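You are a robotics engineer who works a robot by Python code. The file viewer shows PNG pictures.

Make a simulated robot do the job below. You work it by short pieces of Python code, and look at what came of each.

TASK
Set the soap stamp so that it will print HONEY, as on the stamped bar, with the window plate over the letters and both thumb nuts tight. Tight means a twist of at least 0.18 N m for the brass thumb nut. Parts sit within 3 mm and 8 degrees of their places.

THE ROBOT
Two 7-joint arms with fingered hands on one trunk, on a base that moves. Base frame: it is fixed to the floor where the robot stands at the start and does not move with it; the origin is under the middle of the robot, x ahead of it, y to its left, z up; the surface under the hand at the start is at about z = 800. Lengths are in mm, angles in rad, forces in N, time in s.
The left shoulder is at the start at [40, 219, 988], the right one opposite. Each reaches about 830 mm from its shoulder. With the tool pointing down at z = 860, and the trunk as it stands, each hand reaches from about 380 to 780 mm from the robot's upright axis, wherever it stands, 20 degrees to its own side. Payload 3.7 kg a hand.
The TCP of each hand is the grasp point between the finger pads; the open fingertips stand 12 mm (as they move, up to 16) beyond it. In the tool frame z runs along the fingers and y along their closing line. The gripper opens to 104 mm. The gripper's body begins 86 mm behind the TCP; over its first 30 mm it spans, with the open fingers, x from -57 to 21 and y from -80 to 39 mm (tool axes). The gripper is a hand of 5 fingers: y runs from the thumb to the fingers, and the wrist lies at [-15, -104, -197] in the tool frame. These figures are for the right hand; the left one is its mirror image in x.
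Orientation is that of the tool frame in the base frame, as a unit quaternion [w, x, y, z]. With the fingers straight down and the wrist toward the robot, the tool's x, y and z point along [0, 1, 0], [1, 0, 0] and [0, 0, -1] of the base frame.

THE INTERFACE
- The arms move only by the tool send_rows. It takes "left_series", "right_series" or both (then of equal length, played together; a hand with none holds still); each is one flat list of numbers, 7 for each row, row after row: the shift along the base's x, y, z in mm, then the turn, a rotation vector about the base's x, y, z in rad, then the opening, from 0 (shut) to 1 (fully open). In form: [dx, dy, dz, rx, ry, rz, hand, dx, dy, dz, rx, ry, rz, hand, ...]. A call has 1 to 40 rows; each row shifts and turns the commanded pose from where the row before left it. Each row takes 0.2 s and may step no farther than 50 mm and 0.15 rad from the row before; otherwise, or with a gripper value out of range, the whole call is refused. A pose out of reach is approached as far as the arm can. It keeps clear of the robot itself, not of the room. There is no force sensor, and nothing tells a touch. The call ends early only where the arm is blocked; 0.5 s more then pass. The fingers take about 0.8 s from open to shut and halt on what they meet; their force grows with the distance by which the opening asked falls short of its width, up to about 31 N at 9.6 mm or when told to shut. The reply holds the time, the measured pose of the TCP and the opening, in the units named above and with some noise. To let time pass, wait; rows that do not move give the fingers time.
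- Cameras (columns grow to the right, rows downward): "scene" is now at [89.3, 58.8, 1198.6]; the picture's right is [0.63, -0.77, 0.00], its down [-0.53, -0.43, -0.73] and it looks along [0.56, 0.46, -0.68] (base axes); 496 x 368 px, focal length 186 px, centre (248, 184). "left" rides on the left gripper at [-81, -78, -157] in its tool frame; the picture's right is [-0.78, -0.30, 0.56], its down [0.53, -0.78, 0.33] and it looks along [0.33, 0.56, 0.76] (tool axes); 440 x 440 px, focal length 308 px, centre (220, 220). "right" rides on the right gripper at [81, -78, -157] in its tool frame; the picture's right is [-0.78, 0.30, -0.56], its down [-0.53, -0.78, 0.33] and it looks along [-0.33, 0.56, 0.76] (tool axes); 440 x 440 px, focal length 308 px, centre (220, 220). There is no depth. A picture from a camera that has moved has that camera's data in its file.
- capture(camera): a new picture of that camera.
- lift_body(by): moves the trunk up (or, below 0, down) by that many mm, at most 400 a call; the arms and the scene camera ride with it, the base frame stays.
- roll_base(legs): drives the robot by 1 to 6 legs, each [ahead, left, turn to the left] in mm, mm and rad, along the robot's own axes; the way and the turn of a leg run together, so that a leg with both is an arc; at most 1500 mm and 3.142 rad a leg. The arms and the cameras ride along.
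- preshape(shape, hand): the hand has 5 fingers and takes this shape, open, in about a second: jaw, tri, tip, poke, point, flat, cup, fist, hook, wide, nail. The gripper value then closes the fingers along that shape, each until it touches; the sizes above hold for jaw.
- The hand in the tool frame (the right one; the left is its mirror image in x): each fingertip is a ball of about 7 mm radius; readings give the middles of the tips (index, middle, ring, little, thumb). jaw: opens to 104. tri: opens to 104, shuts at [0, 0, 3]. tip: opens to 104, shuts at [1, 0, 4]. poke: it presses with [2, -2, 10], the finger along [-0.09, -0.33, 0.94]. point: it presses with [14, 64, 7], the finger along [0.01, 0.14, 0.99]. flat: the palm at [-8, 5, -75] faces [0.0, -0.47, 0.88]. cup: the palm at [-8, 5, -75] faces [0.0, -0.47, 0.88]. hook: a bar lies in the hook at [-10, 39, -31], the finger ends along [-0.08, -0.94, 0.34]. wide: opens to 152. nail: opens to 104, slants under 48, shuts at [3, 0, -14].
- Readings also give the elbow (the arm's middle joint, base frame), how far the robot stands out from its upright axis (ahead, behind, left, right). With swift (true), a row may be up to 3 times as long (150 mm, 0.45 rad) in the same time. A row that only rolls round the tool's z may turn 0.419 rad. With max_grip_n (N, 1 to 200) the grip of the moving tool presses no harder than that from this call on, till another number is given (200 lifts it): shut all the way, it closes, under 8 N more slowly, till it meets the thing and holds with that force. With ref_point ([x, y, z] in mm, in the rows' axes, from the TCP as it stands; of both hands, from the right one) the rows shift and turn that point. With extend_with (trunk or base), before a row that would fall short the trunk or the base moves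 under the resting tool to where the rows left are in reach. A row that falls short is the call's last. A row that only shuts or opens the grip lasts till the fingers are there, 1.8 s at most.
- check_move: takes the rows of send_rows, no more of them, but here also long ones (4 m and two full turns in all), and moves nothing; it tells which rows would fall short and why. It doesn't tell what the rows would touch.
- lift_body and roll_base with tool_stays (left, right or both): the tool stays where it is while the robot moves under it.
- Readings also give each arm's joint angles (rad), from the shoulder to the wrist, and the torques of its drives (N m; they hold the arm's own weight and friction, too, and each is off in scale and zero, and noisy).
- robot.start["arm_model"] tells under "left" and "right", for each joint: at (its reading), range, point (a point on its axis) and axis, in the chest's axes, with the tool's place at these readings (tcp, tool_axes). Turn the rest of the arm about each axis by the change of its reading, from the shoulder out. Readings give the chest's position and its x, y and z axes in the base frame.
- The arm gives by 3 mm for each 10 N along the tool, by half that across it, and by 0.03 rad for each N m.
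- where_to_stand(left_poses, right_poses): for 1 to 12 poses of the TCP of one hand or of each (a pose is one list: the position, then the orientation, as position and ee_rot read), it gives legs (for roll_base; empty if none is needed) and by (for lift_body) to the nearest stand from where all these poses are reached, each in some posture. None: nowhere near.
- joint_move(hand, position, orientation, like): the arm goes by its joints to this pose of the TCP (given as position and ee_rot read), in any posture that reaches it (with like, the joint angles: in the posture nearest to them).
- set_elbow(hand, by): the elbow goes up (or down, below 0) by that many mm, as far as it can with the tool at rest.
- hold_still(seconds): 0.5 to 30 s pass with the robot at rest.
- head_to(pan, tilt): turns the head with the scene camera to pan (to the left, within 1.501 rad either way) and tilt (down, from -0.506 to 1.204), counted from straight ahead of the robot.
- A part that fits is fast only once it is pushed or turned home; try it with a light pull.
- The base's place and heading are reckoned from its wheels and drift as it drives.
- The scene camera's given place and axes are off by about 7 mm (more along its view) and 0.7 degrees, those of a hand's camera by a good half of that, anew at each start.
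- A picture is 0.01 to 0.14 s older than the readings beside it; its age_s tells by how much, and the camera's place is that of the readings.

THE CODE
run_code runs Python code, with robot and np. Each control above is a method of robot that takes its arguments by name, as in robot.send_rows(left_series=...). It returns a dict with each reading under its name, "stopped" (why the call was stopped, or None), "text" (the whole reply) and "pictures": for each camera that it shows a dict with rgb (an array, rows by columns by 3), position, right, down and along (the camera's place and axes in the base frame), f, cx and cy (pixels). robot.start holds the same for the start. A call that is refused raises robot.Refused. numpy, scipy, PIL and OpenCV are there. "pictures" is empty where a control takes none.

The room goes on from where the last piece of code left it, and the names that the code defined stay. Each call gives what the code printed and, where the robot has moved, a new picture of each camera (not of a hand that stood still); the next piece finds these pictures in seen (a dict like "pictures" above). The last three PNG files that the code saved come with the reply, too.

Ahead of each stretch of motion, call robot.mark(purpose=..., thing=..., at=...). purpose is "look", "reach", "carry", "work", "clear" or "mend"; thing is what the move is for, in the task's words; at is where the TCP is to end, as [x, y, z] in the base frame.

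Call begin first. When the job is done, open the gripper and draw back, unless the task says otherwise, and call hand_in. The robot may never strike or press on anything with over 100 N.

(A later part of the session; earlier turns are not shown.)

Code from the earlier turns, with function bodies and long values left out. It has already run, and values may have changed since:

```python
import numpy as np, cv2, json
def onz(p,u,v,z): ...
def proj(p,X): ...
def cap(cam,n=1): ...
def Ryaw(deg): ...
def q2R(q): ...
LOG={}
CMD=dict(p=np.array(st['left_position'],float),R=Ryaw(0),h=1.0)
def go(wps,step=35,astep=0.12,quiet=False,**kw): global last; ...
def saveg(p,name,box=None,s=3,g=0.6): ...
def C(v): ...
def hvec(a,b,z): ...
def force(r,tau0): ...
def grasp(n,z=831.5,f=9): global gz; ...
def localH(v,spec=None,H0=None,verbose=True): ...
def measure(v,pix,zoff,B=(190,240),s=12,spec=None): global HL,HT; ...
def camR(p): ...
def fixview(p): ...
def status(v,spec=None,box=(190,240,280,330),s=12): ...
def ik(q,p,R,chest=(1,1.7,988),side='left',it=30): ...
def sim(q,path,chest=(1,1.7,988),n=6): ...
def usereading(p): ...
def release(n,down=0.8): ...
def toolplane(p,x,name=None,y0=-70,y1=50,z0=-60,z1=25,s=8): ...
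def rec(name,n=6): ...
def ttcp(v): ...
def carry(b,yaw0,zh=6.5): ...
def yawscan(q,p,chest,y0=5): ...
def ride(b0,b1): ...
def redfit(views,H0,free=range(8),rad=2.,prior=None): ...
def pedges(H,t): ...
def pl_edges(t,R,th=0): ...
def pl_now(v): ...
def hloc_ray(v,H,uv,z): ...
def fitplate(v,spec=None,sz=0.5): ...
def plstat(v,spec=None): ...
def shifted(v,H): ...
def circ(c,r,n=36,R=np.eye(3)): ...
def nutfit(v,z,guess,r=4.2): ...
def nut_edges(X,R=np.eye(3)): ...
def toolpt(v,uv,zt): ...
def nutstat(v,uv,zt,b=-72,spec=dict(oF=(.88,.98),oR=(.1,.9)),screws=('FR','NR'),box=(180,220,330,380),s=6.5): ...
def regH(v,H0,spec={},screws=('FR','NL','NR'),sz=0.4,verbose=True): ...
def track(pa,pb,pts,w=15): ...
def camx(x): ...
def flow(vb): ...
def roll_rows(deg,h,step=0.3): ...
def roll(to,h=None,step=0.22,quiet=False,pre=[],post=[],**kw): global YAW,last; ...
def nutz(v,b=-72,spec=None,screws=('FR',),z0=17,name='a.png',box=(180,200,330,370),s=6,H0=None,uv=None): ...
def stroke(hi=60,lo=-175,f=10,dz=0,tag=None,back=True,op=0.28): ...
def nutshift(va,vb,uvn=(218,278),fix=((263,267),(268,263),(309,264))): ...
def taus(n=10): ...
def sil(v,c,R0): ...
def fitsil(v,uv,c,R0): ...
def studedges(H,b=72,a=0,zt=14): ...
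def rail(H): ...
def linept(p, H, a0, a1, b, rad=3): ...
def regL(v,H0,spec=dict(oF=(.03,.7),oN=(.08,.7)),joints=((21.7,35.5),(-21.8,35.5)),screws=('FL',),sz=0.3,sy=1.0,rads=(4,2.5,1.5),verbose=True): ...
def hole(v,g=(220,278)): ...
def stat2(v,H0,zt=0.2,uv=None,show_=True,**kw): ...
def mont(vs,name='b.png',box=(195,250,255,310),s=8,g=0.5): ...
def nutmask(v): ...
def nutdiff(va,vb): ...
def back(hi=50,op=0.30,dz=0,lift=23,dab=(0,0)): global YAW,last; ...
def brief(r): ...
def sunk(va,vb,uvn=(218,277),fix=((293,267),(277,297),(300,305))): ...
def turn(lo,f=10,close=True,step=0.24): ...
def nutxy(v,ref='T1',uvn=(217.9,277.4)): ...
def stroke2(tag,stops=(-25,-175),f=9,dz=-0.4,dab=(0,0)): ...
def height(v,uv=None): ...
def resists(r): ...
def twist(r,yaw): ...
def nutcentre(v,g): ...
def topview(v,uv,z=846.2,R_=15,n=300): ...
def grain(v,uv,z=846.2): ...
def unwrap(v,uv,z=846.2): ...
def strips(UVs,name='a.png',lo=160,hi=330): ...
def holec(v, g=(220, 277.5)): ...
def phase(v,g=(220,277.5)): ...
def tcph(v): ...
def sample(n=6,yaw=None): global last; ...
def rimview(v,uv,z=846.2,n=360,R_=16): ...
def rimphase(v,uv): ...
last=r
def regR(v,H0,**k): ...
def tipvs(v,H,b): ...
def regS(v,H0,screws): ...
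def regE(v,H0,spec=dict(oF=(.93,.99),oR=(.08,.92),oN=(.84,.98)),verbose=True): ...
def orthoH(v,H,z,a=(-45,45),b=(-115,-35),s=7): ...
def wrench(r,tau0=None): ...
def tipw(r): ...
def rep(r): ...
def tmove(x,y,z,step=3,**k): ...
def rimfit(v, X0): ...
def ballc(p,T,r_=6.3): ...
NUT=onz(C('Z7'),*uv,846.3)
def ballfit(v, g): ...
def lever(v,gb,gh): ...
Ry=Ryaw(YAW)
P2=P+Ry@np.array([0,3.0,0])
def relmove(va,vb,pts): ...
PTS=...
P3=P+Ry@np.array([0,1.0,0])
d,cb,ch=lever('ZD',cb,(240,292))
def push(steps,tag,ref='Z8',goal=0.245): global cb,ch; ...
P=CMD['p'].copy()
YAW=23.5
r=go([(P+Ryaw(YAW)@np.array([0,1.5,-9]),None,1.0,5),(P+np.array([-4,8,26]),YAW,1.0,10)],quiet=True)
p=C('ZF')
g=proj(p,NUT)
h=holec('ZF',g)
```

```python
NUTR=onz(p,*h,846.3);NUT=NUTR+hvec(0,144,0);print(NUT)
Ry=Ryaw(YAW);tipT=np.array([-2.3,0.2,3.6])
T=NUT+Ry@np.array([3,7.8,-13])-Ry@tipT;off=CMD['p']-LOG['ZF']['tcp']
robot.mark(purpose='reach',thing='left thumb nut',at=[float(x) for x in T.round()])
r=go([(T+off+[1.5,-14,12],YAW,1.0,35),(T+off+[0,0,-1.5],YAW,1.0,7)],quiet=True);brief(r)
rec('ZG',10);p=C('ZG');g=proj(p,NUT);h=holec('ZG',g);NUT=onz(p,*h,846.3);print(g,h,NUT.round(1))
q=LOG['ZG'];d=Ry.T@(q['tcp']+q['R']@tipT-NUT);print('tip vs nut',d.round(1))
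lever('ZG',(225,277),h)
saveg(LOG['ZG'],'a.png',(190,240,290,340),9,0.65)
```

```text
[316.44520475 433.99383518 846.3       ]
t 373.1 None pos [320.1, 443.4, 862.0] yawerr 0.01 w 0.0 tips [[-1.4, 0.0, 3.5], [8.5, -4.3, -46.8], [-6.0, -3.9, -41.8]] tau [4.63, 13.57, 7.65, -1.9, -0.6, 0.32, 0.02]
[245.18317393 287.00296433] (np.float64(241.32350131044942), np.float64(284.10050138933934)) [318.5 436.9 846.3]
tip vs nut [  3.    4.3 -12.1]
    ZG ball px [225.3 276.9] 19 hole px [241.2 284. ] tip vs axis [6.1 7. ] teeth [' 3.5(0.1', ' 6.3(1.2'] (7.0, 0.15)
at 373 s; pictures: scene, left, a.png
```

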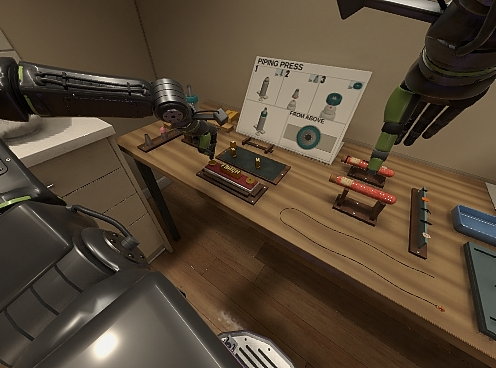

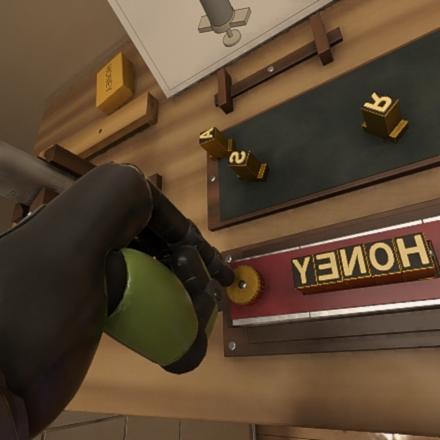

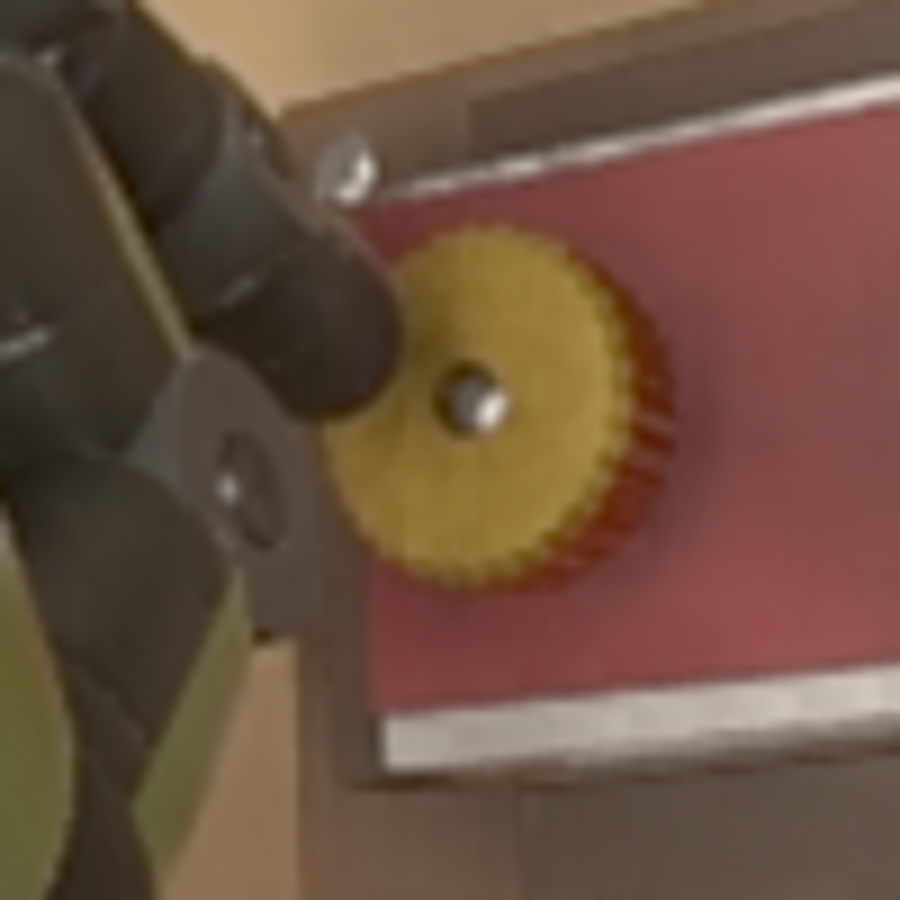

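```python
robot.mark(purpose='work',thing='left thumb nut',at=[323.5,444.5,856])
r=tmove(-0.3,3.9,2.0,4);t1=np.array(r['left_joint torques']);r2=robot.hold_still(seconds=0.5);TAU0=(t1+np.array(r2['left_joint torques']))/2;print(TAU0);d,F=rep(r2)
r=tmove(0.2,-0.6,9.5,3.2);d,F=rep(r)
rec('ZH',8);d,cb,ch=lever('ZH',(225.5,278),(238,288))
saveg(LOG['ZH'],'a.png',(190,240,290,340),9,0.65)
```

```text
[ 5.015 13.495  7.3   -2.13  -0.535  0.37   0.04 ]
t 374.6 None pos [322.7, 444.5, 860.3] zax [ 0.002 -0.004] tip [-1.4, 0.0, 3.5] vs nut [  3.9   6.9 -10.5]
   force on nut, tool axes [ 0.2 -0.4 -0.8] resid [ 0.25  0.03 -0.18 -0.04  0.05  0.07 -0.01]
   twist -0.00
t 375.5 None pos [325.0, 445.0, 856.0] zax [0.01  0.001] tip [-2.8, -0.9, 2.1] vs nut [ 2.   8.3 -7.6]
   force on nut, tool axes [-0.9 -1.3 11.9] resid [ 0.7   0.32 -0.62 -0.2   0.22  0.25 -0.04]
   twist 0.00
    ZH ball px [225.8 278.6] 19 hole px [237.5 287.4] tip vs axis [2.6 6.3] teeth [' 5.2(0.3', ' 5.1(0.6'] (7.2, 0.13)
at 376 s; pictures: scene, left, a.png
```

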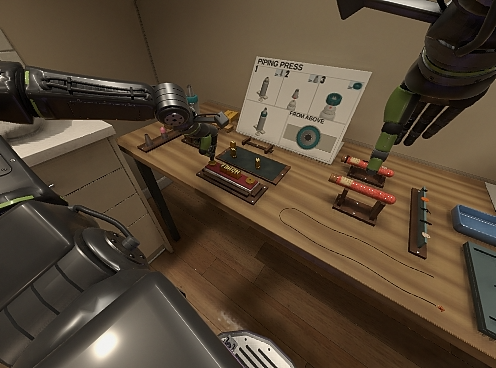

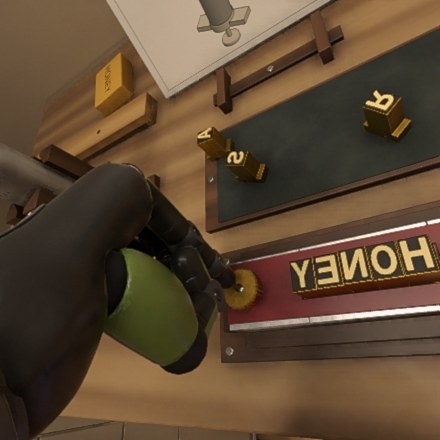

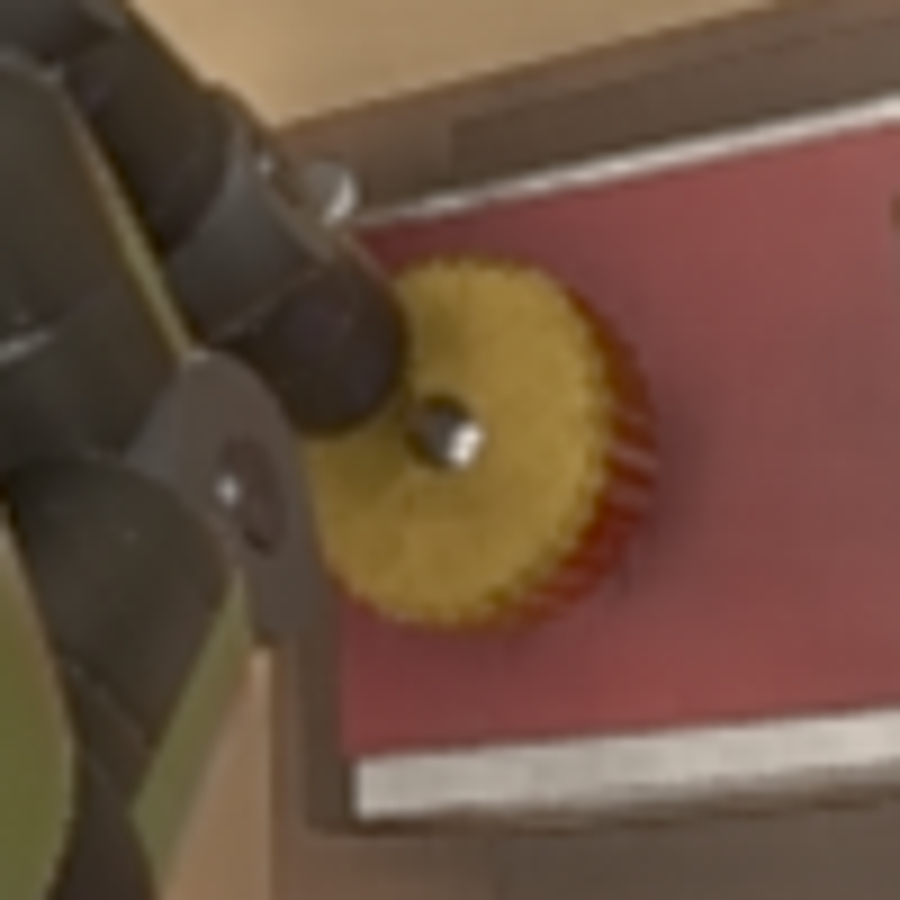

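```python
P=CMD['p'].copy()
r=go([(P+Ry@np.array([0,1.7,-8.5]),None,1.0,9),(P+Ry@np.array([0,1.0,0]),None,1.0,3),(P+Ry@np.array([-1.5,-2.0,10]),None,1.0,4)],quiet=True);d,F=rep(r)
rec('ZI',8);d,cb,ch=lever('ZI',cb,(238,289))
saveg(LOG['ZI'],'a.png',(190,240,290,340),9,0.65)
```

```text
t 377.3 None pos [325.9, 442.6, 852.7] zax [0.02  0.006] tip [-2.5, 0.2, 3.6] vs nut [-0.2  9.3 -2.8]
   force on nut, tool axes [-3.4 -1.8 26.3] resid [ 1.38  0.25 -1.   -0.16  0.16  0.    0.05]
   twist 0.03
    ZI ball px [225.5 278.4] 17 hole px [234.6 290.4] tip vs axis [0.2 7. ] teeth [' 6.5(0.5', ' 6.4(0.9'] (8.4, 0.13)
at 377 s; pictures: scene, a.png
```

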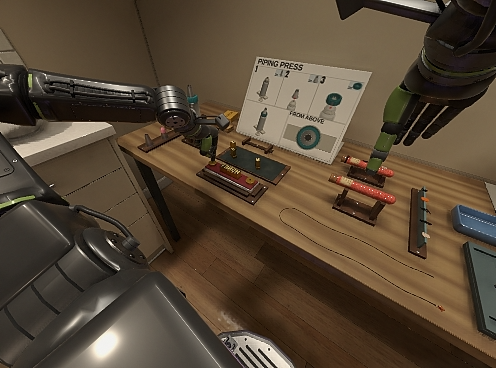

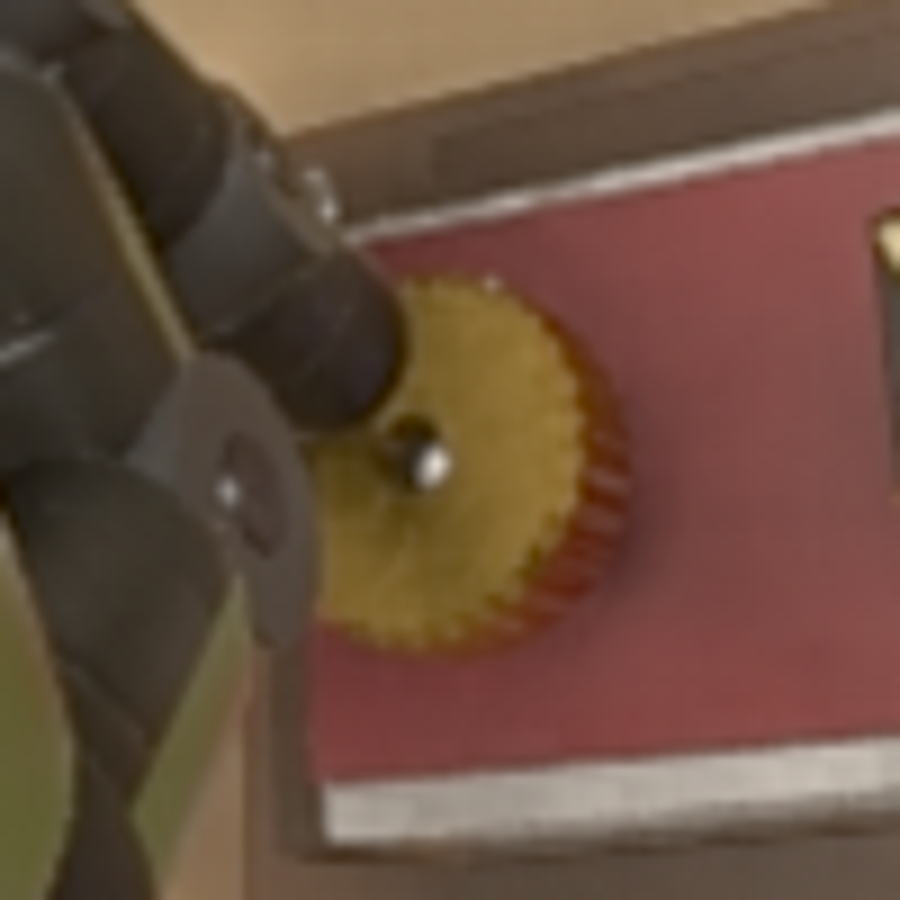

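```python
r=go([(P+Ry@np.array([0,0,1]),None,1.0,5),(P+Ry@np.array([0.3,-0.2,-9.5]),None,1.0,5.5),(P+Ry@np.array([0.3,-0.6,0]),None,1.0,3.2),(P+Ry@np.array([0,-3.8,10]),None,1.0,4)],quiet=True);d,F=rep(r)
rec('ZJ',8);d,cb,ch=lever('ZJ',cb,(237.5,288))
saveg(LOG['ZJ'],'a.png',(190,240,290,340),9,0.65)
```

```text
t 379.8 None pos [322.3, 442.9, 855.2] zax [0.025 0.002] tip [-3.8, -1.6, 2.2] vs nut [ 0.2  4.3 -6.7]
   force on nut, tool axes [-2.9  1.9 33.7] resid [ 1.18 -0.29 -0.62 -0.16  0.15 -0.03  0.02]
   twist 0.01
    ZJ ball px [226.2 279.1] 16 hole px [235.9 286.8] tip vs axis [1.6 4.7] teeth [' 1.5(0.2', ' 6.4(0.2'] (8.7, 0.11)
at 380 s; pictures: scene, a.png
```

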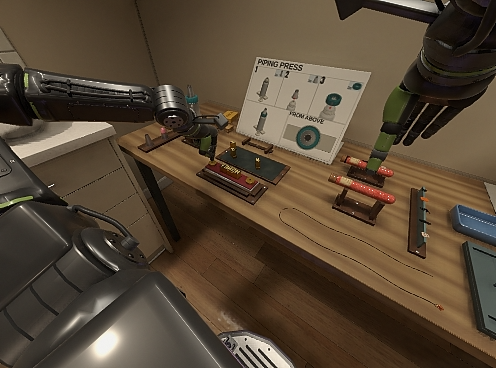

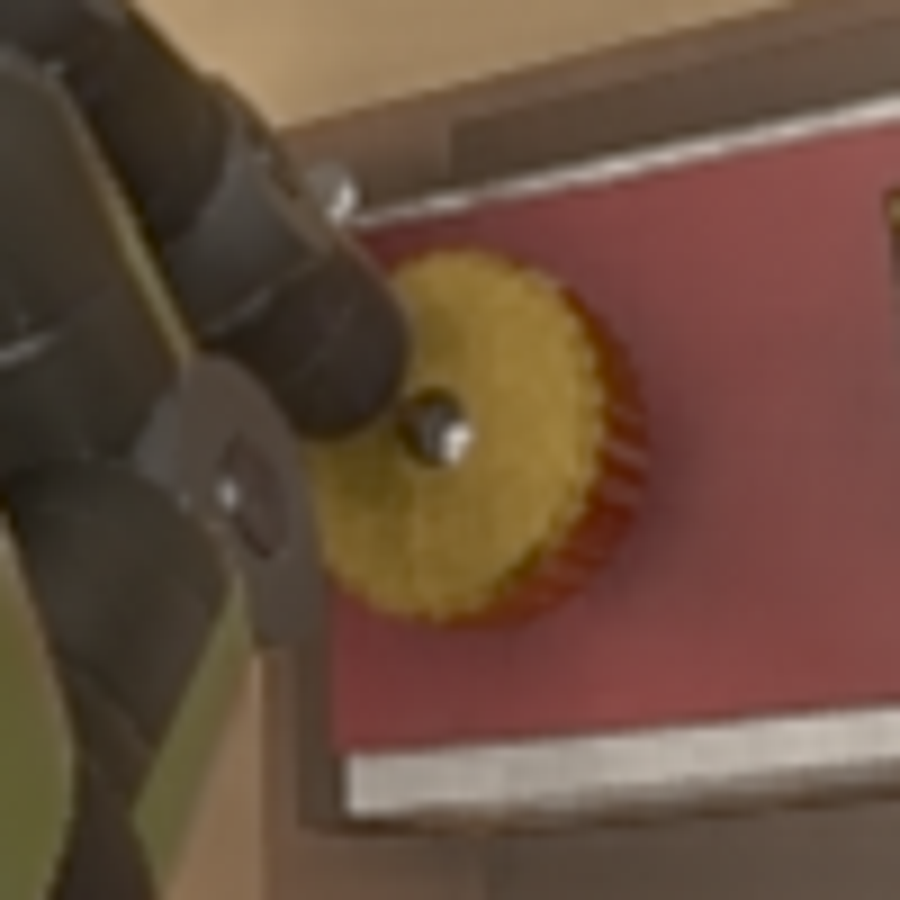

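```python
for k,s in enumerate([(-2.5,-1,5),(-2.5,-0.6,4),(-2.2,-0.3,2),(-1.6,0,0),(-1.2,0,0)]):
    r=tmove(*s,6);d0,F=rep(r);v='ZK%d'%k;rec(v,6)
    if r['stopped']: break
    d,cb,ch=lever(v,cb,ch);tw=(d[0]*F[1]-(d[1]+4)*F[0])/1000;print('    twist with tip lever %.2f'%tw,r['left_joint torques'])
    if d[0]<-1.5 or d[1]>7.3 or tw>0.24 or F[2]>64 or d0[2]>-4.5: break
saveg(LOG[v],'a.png',(190,240,290,340),9,0.65)
```

```text
t 380.5 None pos [322.8, 443.0, 854.9] zax [0.03  0.009] tip [-3.8, -1.6, 2.2] vs nut [ 0.1  4.9 -6.4]
   force on nut, tool axes [-9.4  3.6 42.5] resid [ 1.02 -1.36 -0.02 -0.56  0.46 -0.06 -0.02]
   twist 0.05
    ZK0 ball px [226.4 280. ] 16 hole px [234.7 286. ] tip vs axis [1.  3.2] teeth [' 3.1(0.1', ' 1.3(0.3'] (5.9, 0.06)
    twist with tip lever 0.07 [-8.2, 0.9, -5.29, 4.82, 3.18, -0.21, -0.05]
t 381.2 None pos [322.7, 442.9, 854.9] zax [0.038 0.014] tip [-3.8, -1.6, 2.2] vs nut [ 0.   4.8 -6.3]
   force on nut, tool axes [-14.2   5.7  53.1] resid [ 1.45 -1.97  0.02 -0.74  0.6   0.01 -0.06]
   twist 0.07
    ZK1 ball px [226.3 279.6] 16 hole px [233.5 285.1] tip vs axis [0.4 2.5] teeth [' 3.6(0.1', '12.3(0.1'] (5.0, 0.01)
    twist with tip lever 0.09 [-11.07, -3.13, -7.74, 6.81, 4.34, 0.43, 0.02]
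t 381.9 None pos [322.5, 444.1, 855.6] zax [0.035 0.02 ] tip [-1.8, -0.8, 1.9] vs nut [ 3.2  5.8 -7.4]
   force on nut, tool axes [-18.7   8.5  59.1] resid [ 1.3  -2.19  0.24 -0.61  0.49  0.12 -0.11]
   twist 0.14
    ZK2 ball px [225.9 278.9] 16 hole px [230. 282.] tip vs axis [-1.2 -0. ] teeth [' 2.8(0.0', '12.5(0.2'] (0.1, 0.0)
    twist with tip lever 0.06 [-12.76, -5.67, -8.32, 8.11, 4.89, 1.48, 0.18]
t 382.4 stopped stopped in row 1 (left hand): the arm was blocked; the commanded pose is now the measured one pos [328.1, 440.1, 852.4] yaw 23.9 zax [ 0.035  0.018 -0.999] w 0.0
 tips [[-0.7, 6.9, 4.1], [8.5, -4.3, -46.8], [24.6, -6.9, -56.0], [37.5, -9.1, -61.9], [-6.6, -3.0, -41.5]] 
 q [0.302, 1.998, -0.354, 2.171, 1.269, -0.932, 1.122] elbow [-53.1, 506.0, 1112.9] 
 tau [5.12, 14.27, 7.13, -1.52, -0.47, 0.2, 0.04] chest [-72.9, -0.5, 986.5] base [-72.2, -5.1, -0.008]
t: 382.4
left_position: [328.1, 440.1, 852.4]
left_ee_rot: [0.01, 0.545, 0.838, 0.017]
left_gripper_width: 0.0
left_shape: poke
left_fingertips: [[-0.7, 6.9, 4.1], [8.5, -4.3, -46.8], [24.6, -6.9, -56.0], [37.5, -9.1, -61.9], [-6.6, -3.0, -41.5]]
left_joint angles: [0.302, 1.998, -0.354, 2.171, 1.269, -0.932, 1.122]
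left_joint torques: [5.12, 14.27, 7.13, -1.52, -0.47, 0.2, 0.04]
left_elbow: [-53.1, 506.0, 1112.9]
right_position: [351.8, 43.7, 1036.9]
right_ee_rot: [0.0, 0.709, 0.705, -0.001]
right_gripper_width: 103.8
right_shape: jaw
right_fingertips: [[5.5, 58.0, 3.9], [-10.3, 58.7, 4.0], [-28.7, 59.5, 0.1], [-42.7, 56.7, -18.9], [0.0, -58.4, 1.4]]
right_joint angles: [2.112, 0.159, -1.346, 1.621, -1.665, 1.784, -1.7]
right_joint torques: [12.45, 2.41, 7.33, -3.59, -0.58, -0.04, -0.18]
right_elbow: [234.8, -253.4, 1153.4]
left joints allow a turn about the tool's z of: [2.269, -2.618]
trunk travel left (down, up): [-224.0, 247.0]
robot x, y, heading: [-72.2, -5.1, -0.008]
stands out: [501.0, 428.0, 588.0, 308.0]
chest position: [-72.9, -0.5, 986.5]
chest axes: [[1.0, -0.005, -0.0017], [0.005, 1.0, -0.0022], [0.0017, 0.0022, 1.0]]
head pan, tilt: [0.686, 0.752]
stopped in row 1 (left hand): the arm was blocked; the commanded pose is now the measured one
t 382.4 stopped in row 1 (left hand): the arm was blocked; the commanded pose is now the measured one pos [328.1, 440.1, 852.4] zax [0.035 0.018] tip [-0.7, 6.9, 4.1] vs nut [-1.5 17.1 -2.3]
   force on nut, tool axes [ 0.3 -2.4 -1.3] resid [-0.05  0.5  -0.23  0.18 -0.14 -0.    0.03]
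   twist -0.00
at 382 s; pictures: scene, right, left, a.png
```

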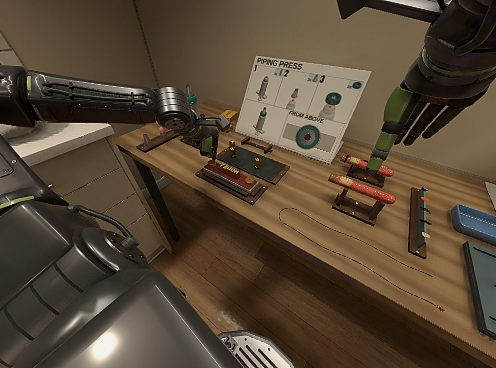

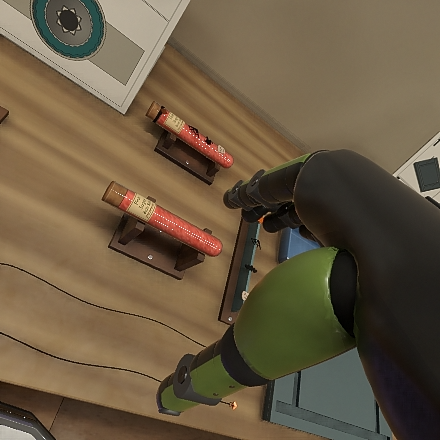

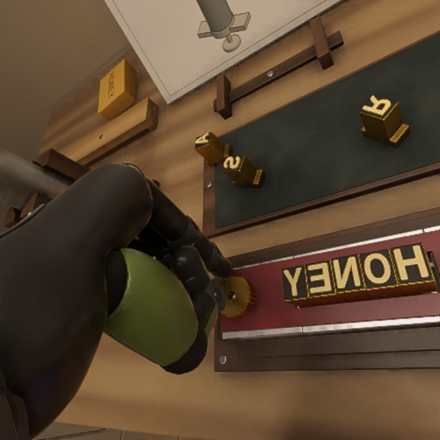

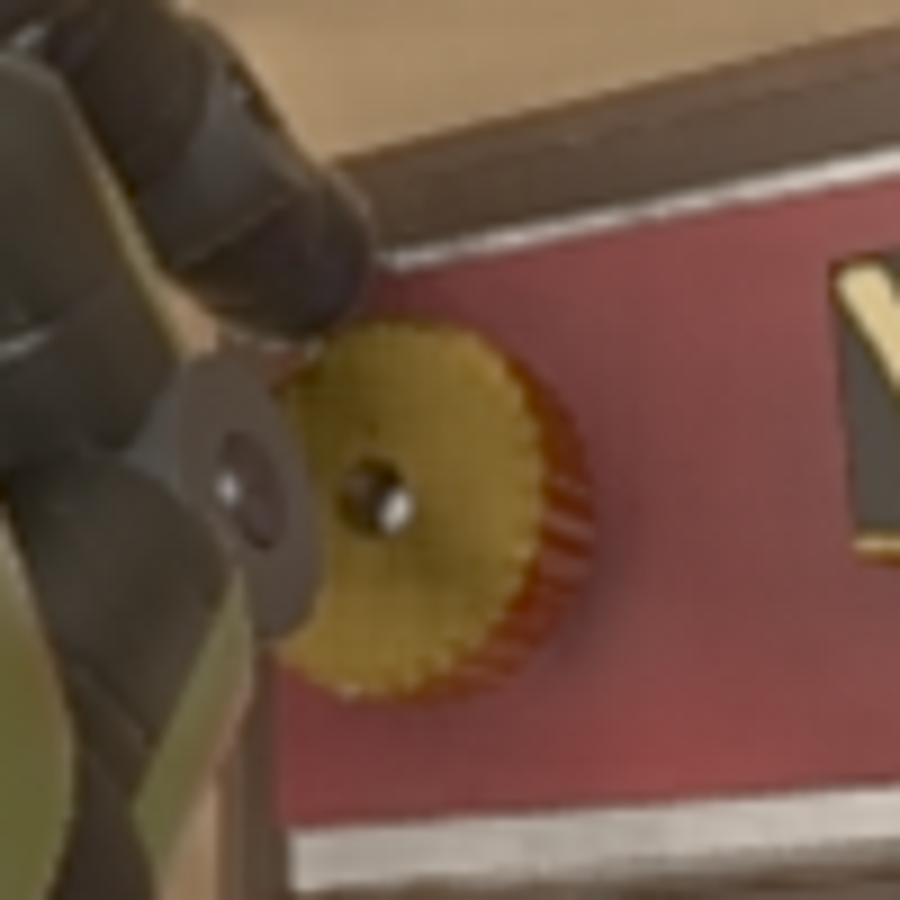

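```python
CMD['p']=np.array(last['left_position'],float);CMD['R']=q2R(last['left_ee_rot']);CMD['h']=1.0
robot.mark(purpose='mend',thing='left thumb nut',at=[323.5,444.5,861])
P=CMD['p'].copy()
r=go([(P+np.array([0,0,7]),None,1.0,7),(np.array([323.3,444.3,860.5]),YAW,1.0,5)],quiet=True);brief(r);rep(r)
rec('ZL',10);p=C('ZL');g=proj(p,NUT);h=holec('ZL',g);NUT=onz(p,*h,846.3);print(g,h,NUT.round(1))
q=LOG['ZL'];d=Ry.T@(q['tcp']+q['R']@tipT-NUT);print('tip vs nut',d.round(1))
lever('ZL',(225,277),h)
saveg(LOG['ZL'],'a.png',(190,240,290,340),9,0.65)
mont(['ZJ','ZK0','ZK1','ZK2'],box=(205,255,275,325),s=5.5,g=0.7)
```

```text
t 383.5 None pos [322.6, 447.0, 862.2] yawerr 0.07 w 0.0 tips [[-3.3, -1.9, 2.0], [8.5, -4.3, -46.8], [-6.6, -3.0, -41.5]] tau [5.26, 14.54, 7.03, -2.08, -0.44, 0.47, -0.03]
t 383.5 None pos [322.6, 447.0, 862.2] zax [0.005 0.004] tip [-3.3, -1.9, 2.0] vs nut [  4.3   5.9 -13.9]
   force on nut, tool axes [ 0.6 -1.3 -1.1] resid [ 0.04  0.7  -0.36  0.    0.06  0.26 -0.04]
   twist -0.01
[246.3339106  287.72316818] (np.float64(246.8002324500233), np.float64(286.84616457461647)) [319.  436.6 846.3]
tip vs nut [  5.8   7.6 -12.3]
    ZL ball px [226.5 278.9] 17 hole px [246.8 286.8] tip vs axis [8.7 9. ] teeth [' 1.4(0.7', ' 8.3(1.3'] (7.6, 0.17)
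at 384 s; pictures: scene, left, a.png, b.png
```

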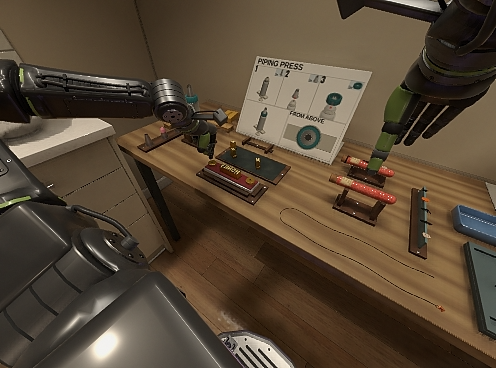

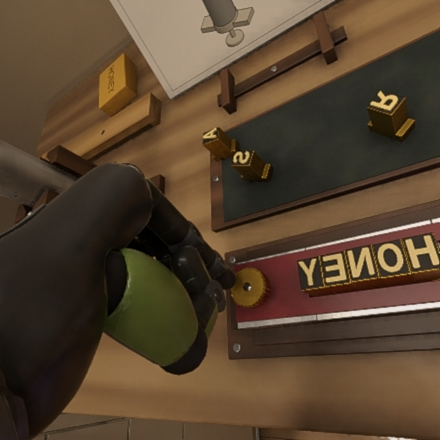

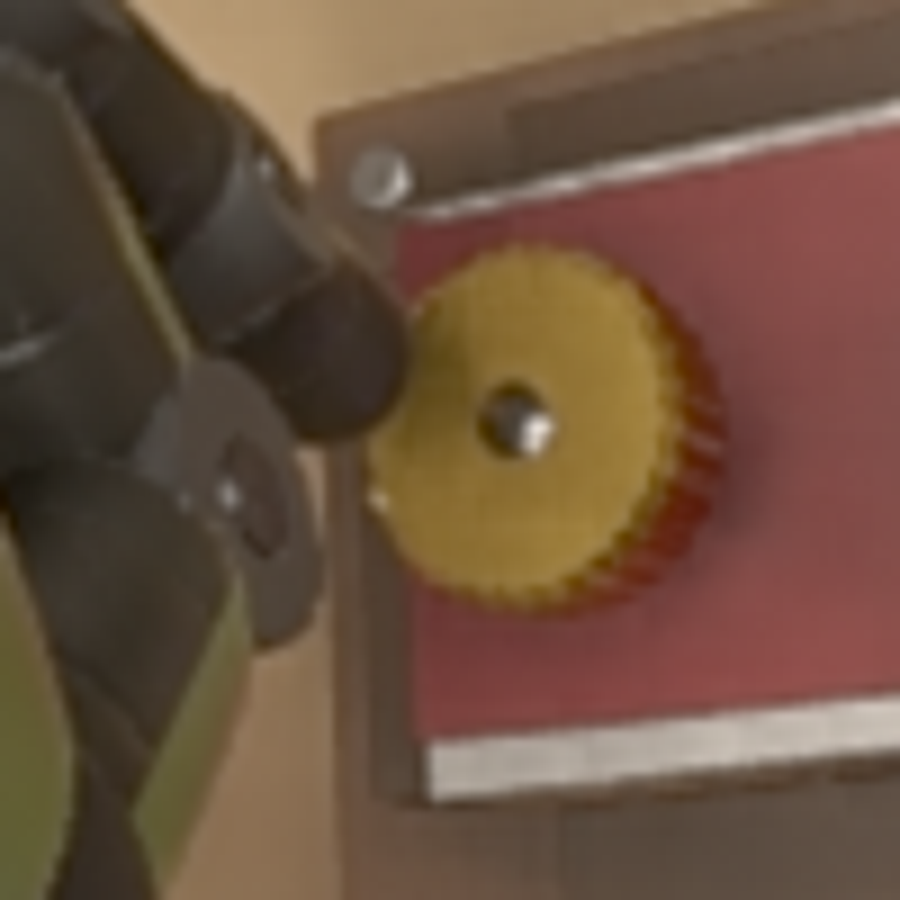

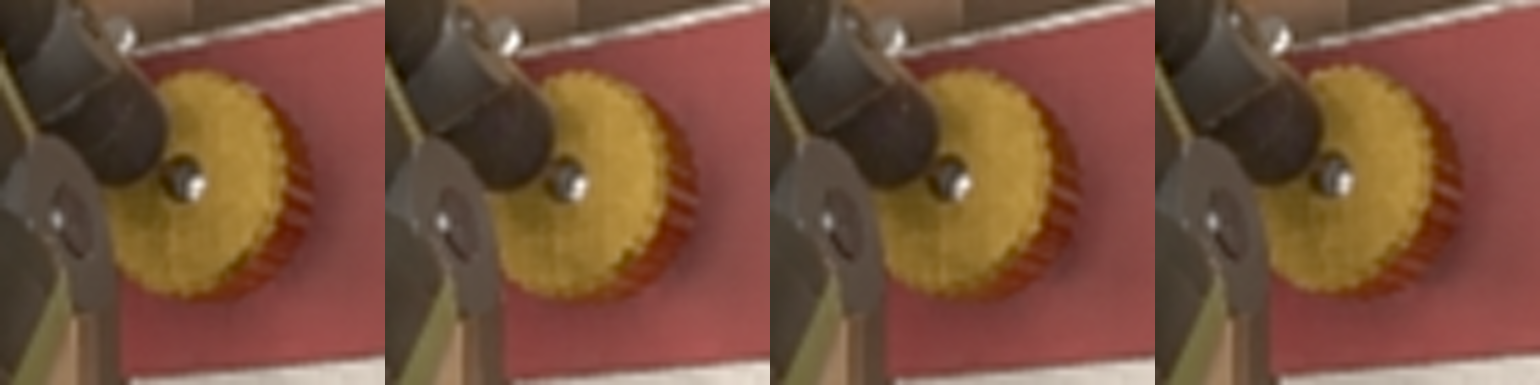

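```python
def nutc(v,g):
    # nut's top centre from the stud's bright tip (fixed offset from the hole's centre at this yaw)
    a=LOG[v]['rgb'][...,2];yy,xx=np.mgrid[0:440,0:440];m=np.hypot(xx+.5-g[0]-2,yy+.5-g[1]-1)<6
    w=np.clip(a-0.5*(a[m].max()+np.median(a[m])),0,None)*m;return np.array([((xx+.5)*w).sum()/w.sum(),((yy+.5)*w).sum()/w.sum()])
OFF=np.mean([nutc(v,h)-np.array(h) for v,h in [('ZL',(246.8,286.8)),('ZG',(241.8,284.3))]],0);print(OFF)
def lever2(v,gb,gh):
    p=C(v);c,n=ballfit(v,gb);h=nutc(v,gh)-OFF;d=Ryaw(YAW).T@(onz(p,*c,846.3+6.6)-onz(p,*h,846.3))
    print('   ',v,'ball',c.round(1),'hole',h.round(1),'ball vs axis',d[:2].round(1),'teeth',rimphase(v,h).split(') ')[6]);return d,c,h
for v,g in [('Z8',(239,290)),('ZA2',(239,291)),('ZA3',(234.5,293.5)),('ZH',(239.4,287.8)),('ZI',(236,290.6)),('ZJ',(238.3,287.7)),('ZK1',(238,287.7)),('ZK2',(237.2,287.2))]: lever2(v,(226,279),g)
robot.mark(purpose='work',thing='left thumb nut',at=[324,444.3,855.5])
P=CMD['p']+Ry@np.array([-2.6,1.0,3])
r=go([(P,None,1.0,4),(P+Ry@np.array([0,-0.7,9]),None,1.0,3.2)],quiet=True);d,F=rep(r)
rec('ZM',8);d,cb,ch=lever2('ZM',(226,279),(239,289))
saveg(LOG['ZM'],'a.png',(190,240,290,340),9,0.65)
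```

```text
[2.87177007 1.24079213]
    Z8 ball [225.8 279.3] hole [238.  290.3] ball vs axis [2.4 7.6] teeth 12.2(1.0
    ZA2 ball [226. 280.] hole [237.9 291.4] ball vs axis [2.2 7.7] teeth 10.6(1.1
    ZA3 ball [226.1 280. ] hole [233.9 294.1] ball vs axis [-1.2  7.7] teeth 11.6(1.2
    ZH ball [225.8 278.6] hole [238.9 288.1] ball vs axis [3.4 7.1] teeth  7.4(1.4
    ZI ball [225.5 278.6] hole [235.5 290.4] ball vs axis [0.8 7.2] teeth  7.0(1.5
    ZJ ball [226.2 279.1] hole [237.9 287.7] ball vs axis [2.7 6. ] teeth  8.2(1.4
    ZK1 ball [226.3 279.6] hole [237.2 287.3] ball vs axis [2.4 5.1] teeth  6.7(1.0
    ZK2 ball [225.9 278.9] hole [236.7 287. ] ball vs axis [2.3 5.4] teeth  7.5(1.1
t 385.0 None pos [324.1, 444.8, 856.5] zax [0.006 0.006] tip [-1.5, -1.2, 3.0] vs nut [ 4.   6.7 -7.2]
   force on nut, tool axes [-0.7  0.5 13.4] resid [-0.08 -0.44  0.25 -0.05  0.02 -0.07 -0.  ]
   twist 0.01
    ZM ball [226.  279.2] hole [240.2 288.6] ball vs axis [4.  7.4] teeth  7.7(1.5
at 385 s; pictures: scene, left, a.png
```

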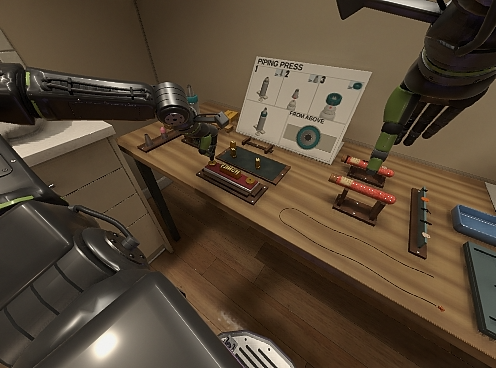

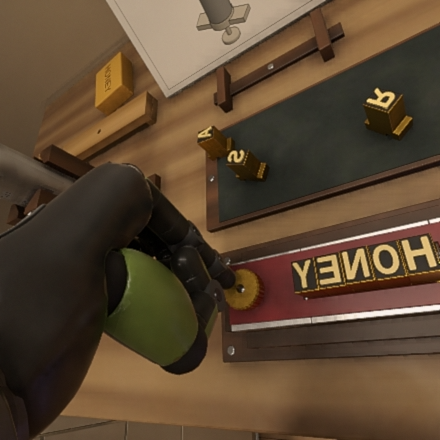

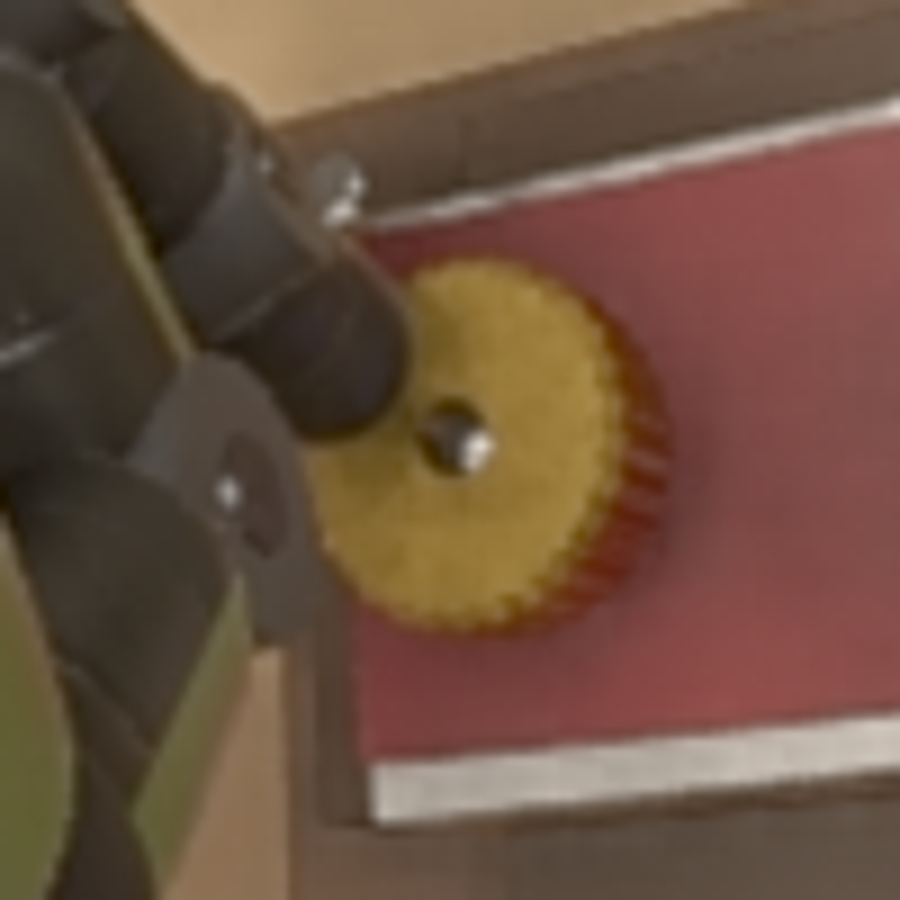

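```python
robot.mark(purpose='work',thing='left thumb nut',at=[322,439,856])
r=tmove(-0.8,-2.3,8.5); d,F=rep(r)
if not r['stopped'] and F[2]<40 and r['left_position'][2]>854:
    r=tmove(-2.5,-0.8,4); d,F=rep(r)
rec('z1',5); d2,cb,ch=lever2('z1',cb,ch)
print('twist',(d2[0]*F[1]-(d2[1]+3.7)*F[0])/1000)
mont(['z1'],'b.png',box=(195,250,275,320))
```

```text
t 386.1 None pos [324.1, 444.7, 856.4] zax [0.022 0.007] tip [-1.9, 0.0, 3.1] vs nut [ 3.5  7.9 -7. ]
   force on nut, tool axes [-4.   0.4 31.3] resid [ 1.21 -0.18 -0.68 -0.31  0.3   0.24 -0.05]
   twist 0.03
t 386.8 None pos [323.8, 444.6, 856.1] zax [0.027 0.009] tip [-2.1, -1.1, 2.8] vs nut [ 3.4  6.5 -7. ]
   force on nut, tool axes [-7.   3.5 39.8] resid [ 0.53 -0.99  0.12 -0.39  0.3  -0.08 -0.01]
   twist 0.06
    z1 ball [225.8 278.4] hole [239.6 288.3] ball vs axis [3.8 7.4] teeth  8.1(1.2
twist 0.0913838692449119
at 387 s; pictures: scene, b.png
```

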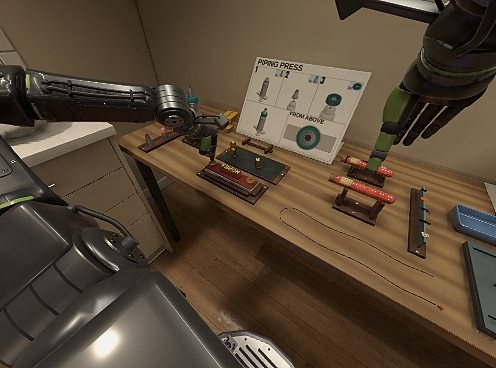

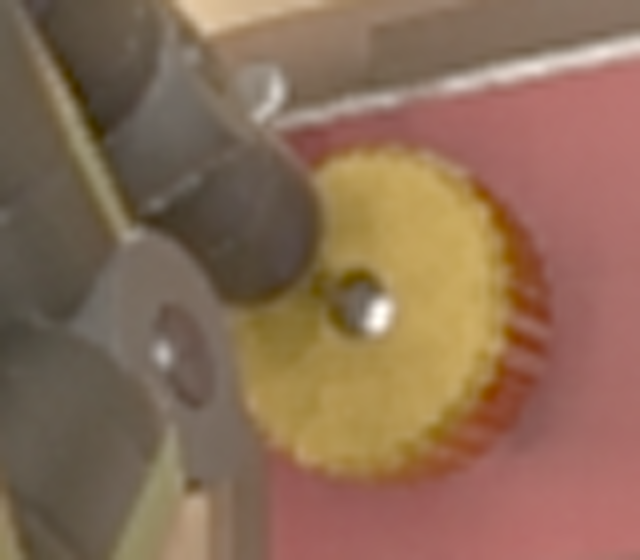

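```python
for i,(x,y,z) in enumerate([(-2.5,-0.6,2.2),(-2.2,-0.2,1.0)]):
    r=tmove(x,y,z); d,F=rep(r)
    if r['stopped'] or r['left_position'][2]<854: break
rec('z2',5); d2,cb,ch=lever2('z2',cb,ch)
print('twist',(d2[0]*F[1]-(d2[1]+3.7)*F[0])/1000)
mont(['z1','z2'],'b.png',box=(195,250,275,320),s=6)
```

```text
t 387.6 None pos [323.1, 443.7, 856.5] zax [0.028 0.017] tip [-2.1, 0.0, 3.1] vs nut [ 2.8  6.7 -7.1]
   force on nut, tool axes [-11.8   3.4  44.5] resid [ 1.22 -1.41 -0.1  -0.63  0.53  0.12 -0.07]
   twist 0.09
t 388.2 None pos [323.5, 443.8, 856.6] zax [0.029 0.022] tip [-2.6, 1.2, 2.4] vs nut [ 2.3  8.3 -7.9]
   force on nut, tool axes [-17.3   5.   48.3] resid [ 1.41 -1.39 -0.21 -0.61  0.5   0.15 -0.08]
   twist 0.15
    z2 ball [224.9 276.2] hole [239.6 288.5] ball vs axis [3.9 9.3] teeth  7.0(1.3
twist 0.24407819271320746
at 388 s; pictures: scene, b.png
```

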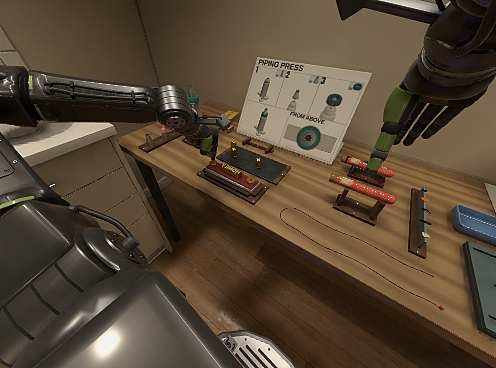

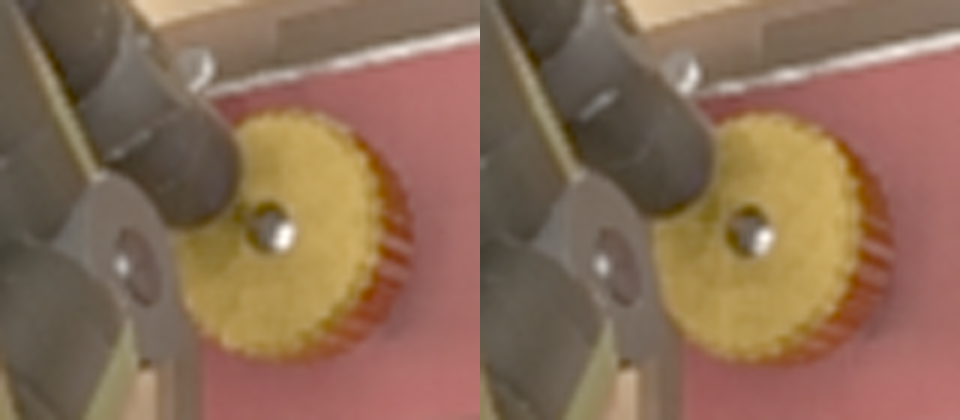

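```python
r=tmove(-2.2,-0.6,0.3); d,F=rep(r)
rec('z3',5); d2,cb,ch=lever2('z3',cb,ch)
print('twist',(d2[0]*F[1]-(d2[1]+3.7)*F[0])/1000)
mont(['z2','z3'],'b.png',box=(195,250,275,320),s=6)
```

```text
t 388.9 None pos [323.3, 441.9, 855.4] zax [0.028 0.02 ] tip [-1.7, 0.5, 3.1] vs nut [ 1.5  6.6 -6. ]
   force on nut, tool axes [-17.7   5.6  47.3] resid [ 2.   -1.54 -0.52 -0.41  0.34  0.24 -0.1 ]
   twist 0.13
    z3 ball [225.1 277.1] hole [234.6 288.4] ball vs axis [0.6 6.8] teeth  7.0(1.3
twist 0.1896566023753041
at 389 s; pictures: scene, left, b.png
```

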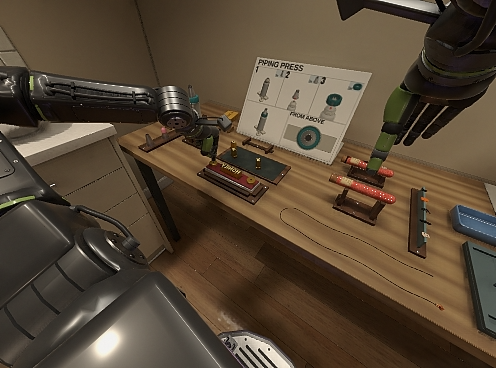

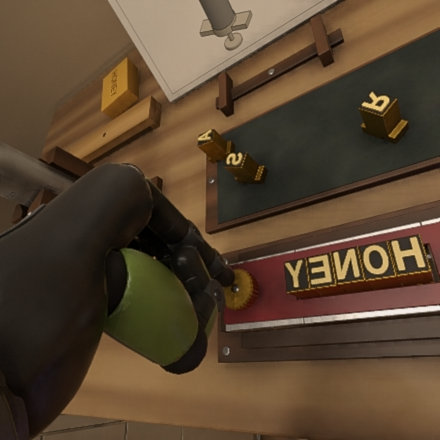

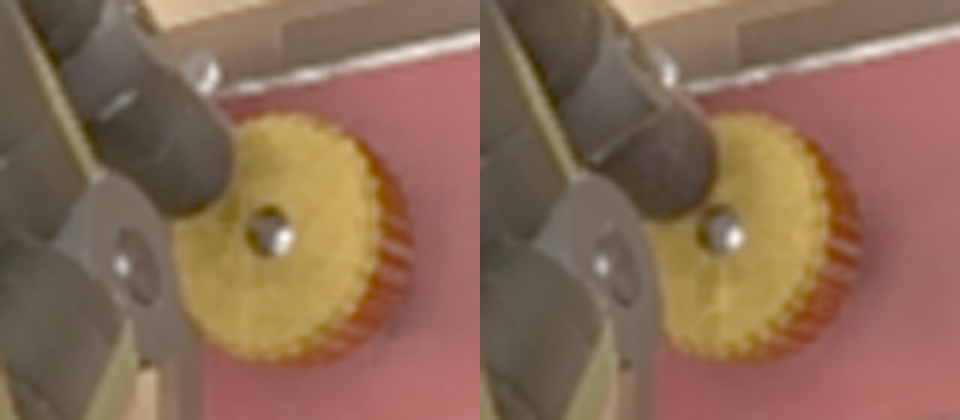

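```python
robot.mark(purpose='clear',thing='left thumb nut',at=[290,415,965])
r=go([(np.array([323.4,442.0,857.0]),None,1.0,8),(np.array([323.4,442.0,880.0]),None,1.0,14),(np.array([312,434,925.0]),None,1.0,28),(np.array([290,415,965.0]),None,1.0,28)])
r=robot.preshape(shape='jaw',hand='left'); last=r
print(r['text'])
```

```text
t 391.4 stopped None pos [287.5, 416.8, 967.2] yaw 23.5 zax [ 0.  0. -1.] w 0.0
 tips [[-1.9, -1.9, 2.8], [8.5, -4.3, -46.8], [24.6, -6.9, -56.0], [37.5, -9.1, -61.9], [-6.6, -3.0, -41.5]] 
 q [0.457, 2.168, -0.155, 2.135, 1.719, -1.138, 0.901] elbow [-92.0, 481.6, 1155.9] 
 tau [2.56, 11.19, 6.6, -3.19, -0.4, 0.41, -0.03] chest [-73.5, -0.6, 986.1] base [-72.7, -4.8, -0.006]
t: 392.3
left_position: [287.9, 416.4, 965.8]
left_ee_rot: [-0.001, 0.549, 0.836, -0.001]
left_gripper_width: 95.4
left_shape: jaw
left_fingertips: [[-6.0, 52.8, 4.4], [11.4, 53.4, 4.6], [28.4, 52.1, 1.4], [44.1, 48.9, -15.1], [-0.2, -57.2, 2.5]]
left_joint angles: [0.454, 2.168, -0.152, 2.133, 1.721, -1.14, 0.901]
left_joint torques: [3.36, 11.51, 6.5, -3.02, -0.61, 0.59, 0.0]
left_elbow: [-91.9, 482.1, 1154.6]
right_position: [349.2, 44.8, 1037.3]
right_ee_rot: [0.001, 0.709, 0.706, 0.0]
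right_gripper_width: 103.8
right_shape: jaw
right_fingertips: [[5.5, 58.0, 3.9], [-10.3, 58.7, 4.0], [-28.7, 59.5, 0.1], [-42.7, 56.7, -18.9], [0.0, -58.4, 1.4]]
right_joint angles: [2.112, 0.159, -1.346, 1.621, -1.665, 1.784, -1.702]
right_joint torques: [11.83, 2.18, 6.82, -3.74, -0.61, -0.08, -0.19]
right_elbow: [235.1, -255.6, 1152.9]
trunk travel left (down, up): [-224.0, 247.0]
robot x, y, heading: [-72.6, -4.8, -0.006]
stands out: [499.0, 429.0, 562.0, 308.0]
chest position: [-73.2, -0.5, 986.1]
chest axes: [[1.0, -0.0031, -0.0002], [0.0031, 1.0, -0.0019], [0.0002, 0.0019, 1.0]]
head pan, tilt: [0.686, 0.752]
at 392 s; pictures: scene, left
```

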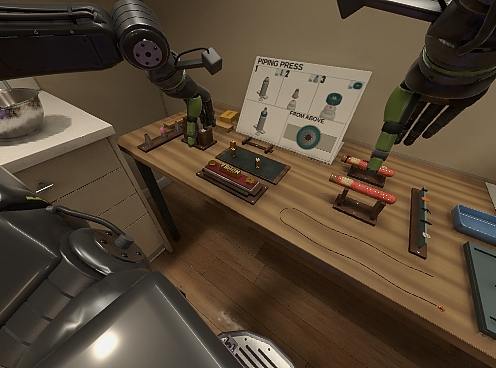

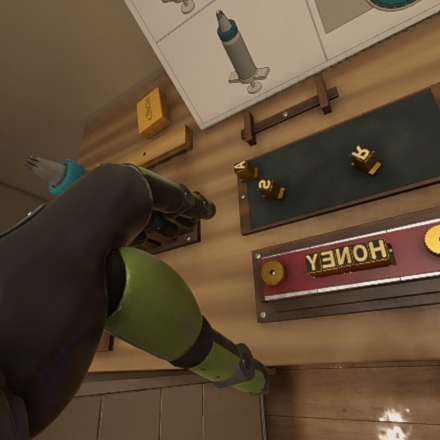

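```python
p=cap('left',6); saveg(p,'a.png',(230,170,440,340),5,0.7)
s=cap('scene',8); saveg(s,'b.png',(170,120,310,220),7,0.7)
```

```text
at 400 s; pictures: a.png, b.png
```

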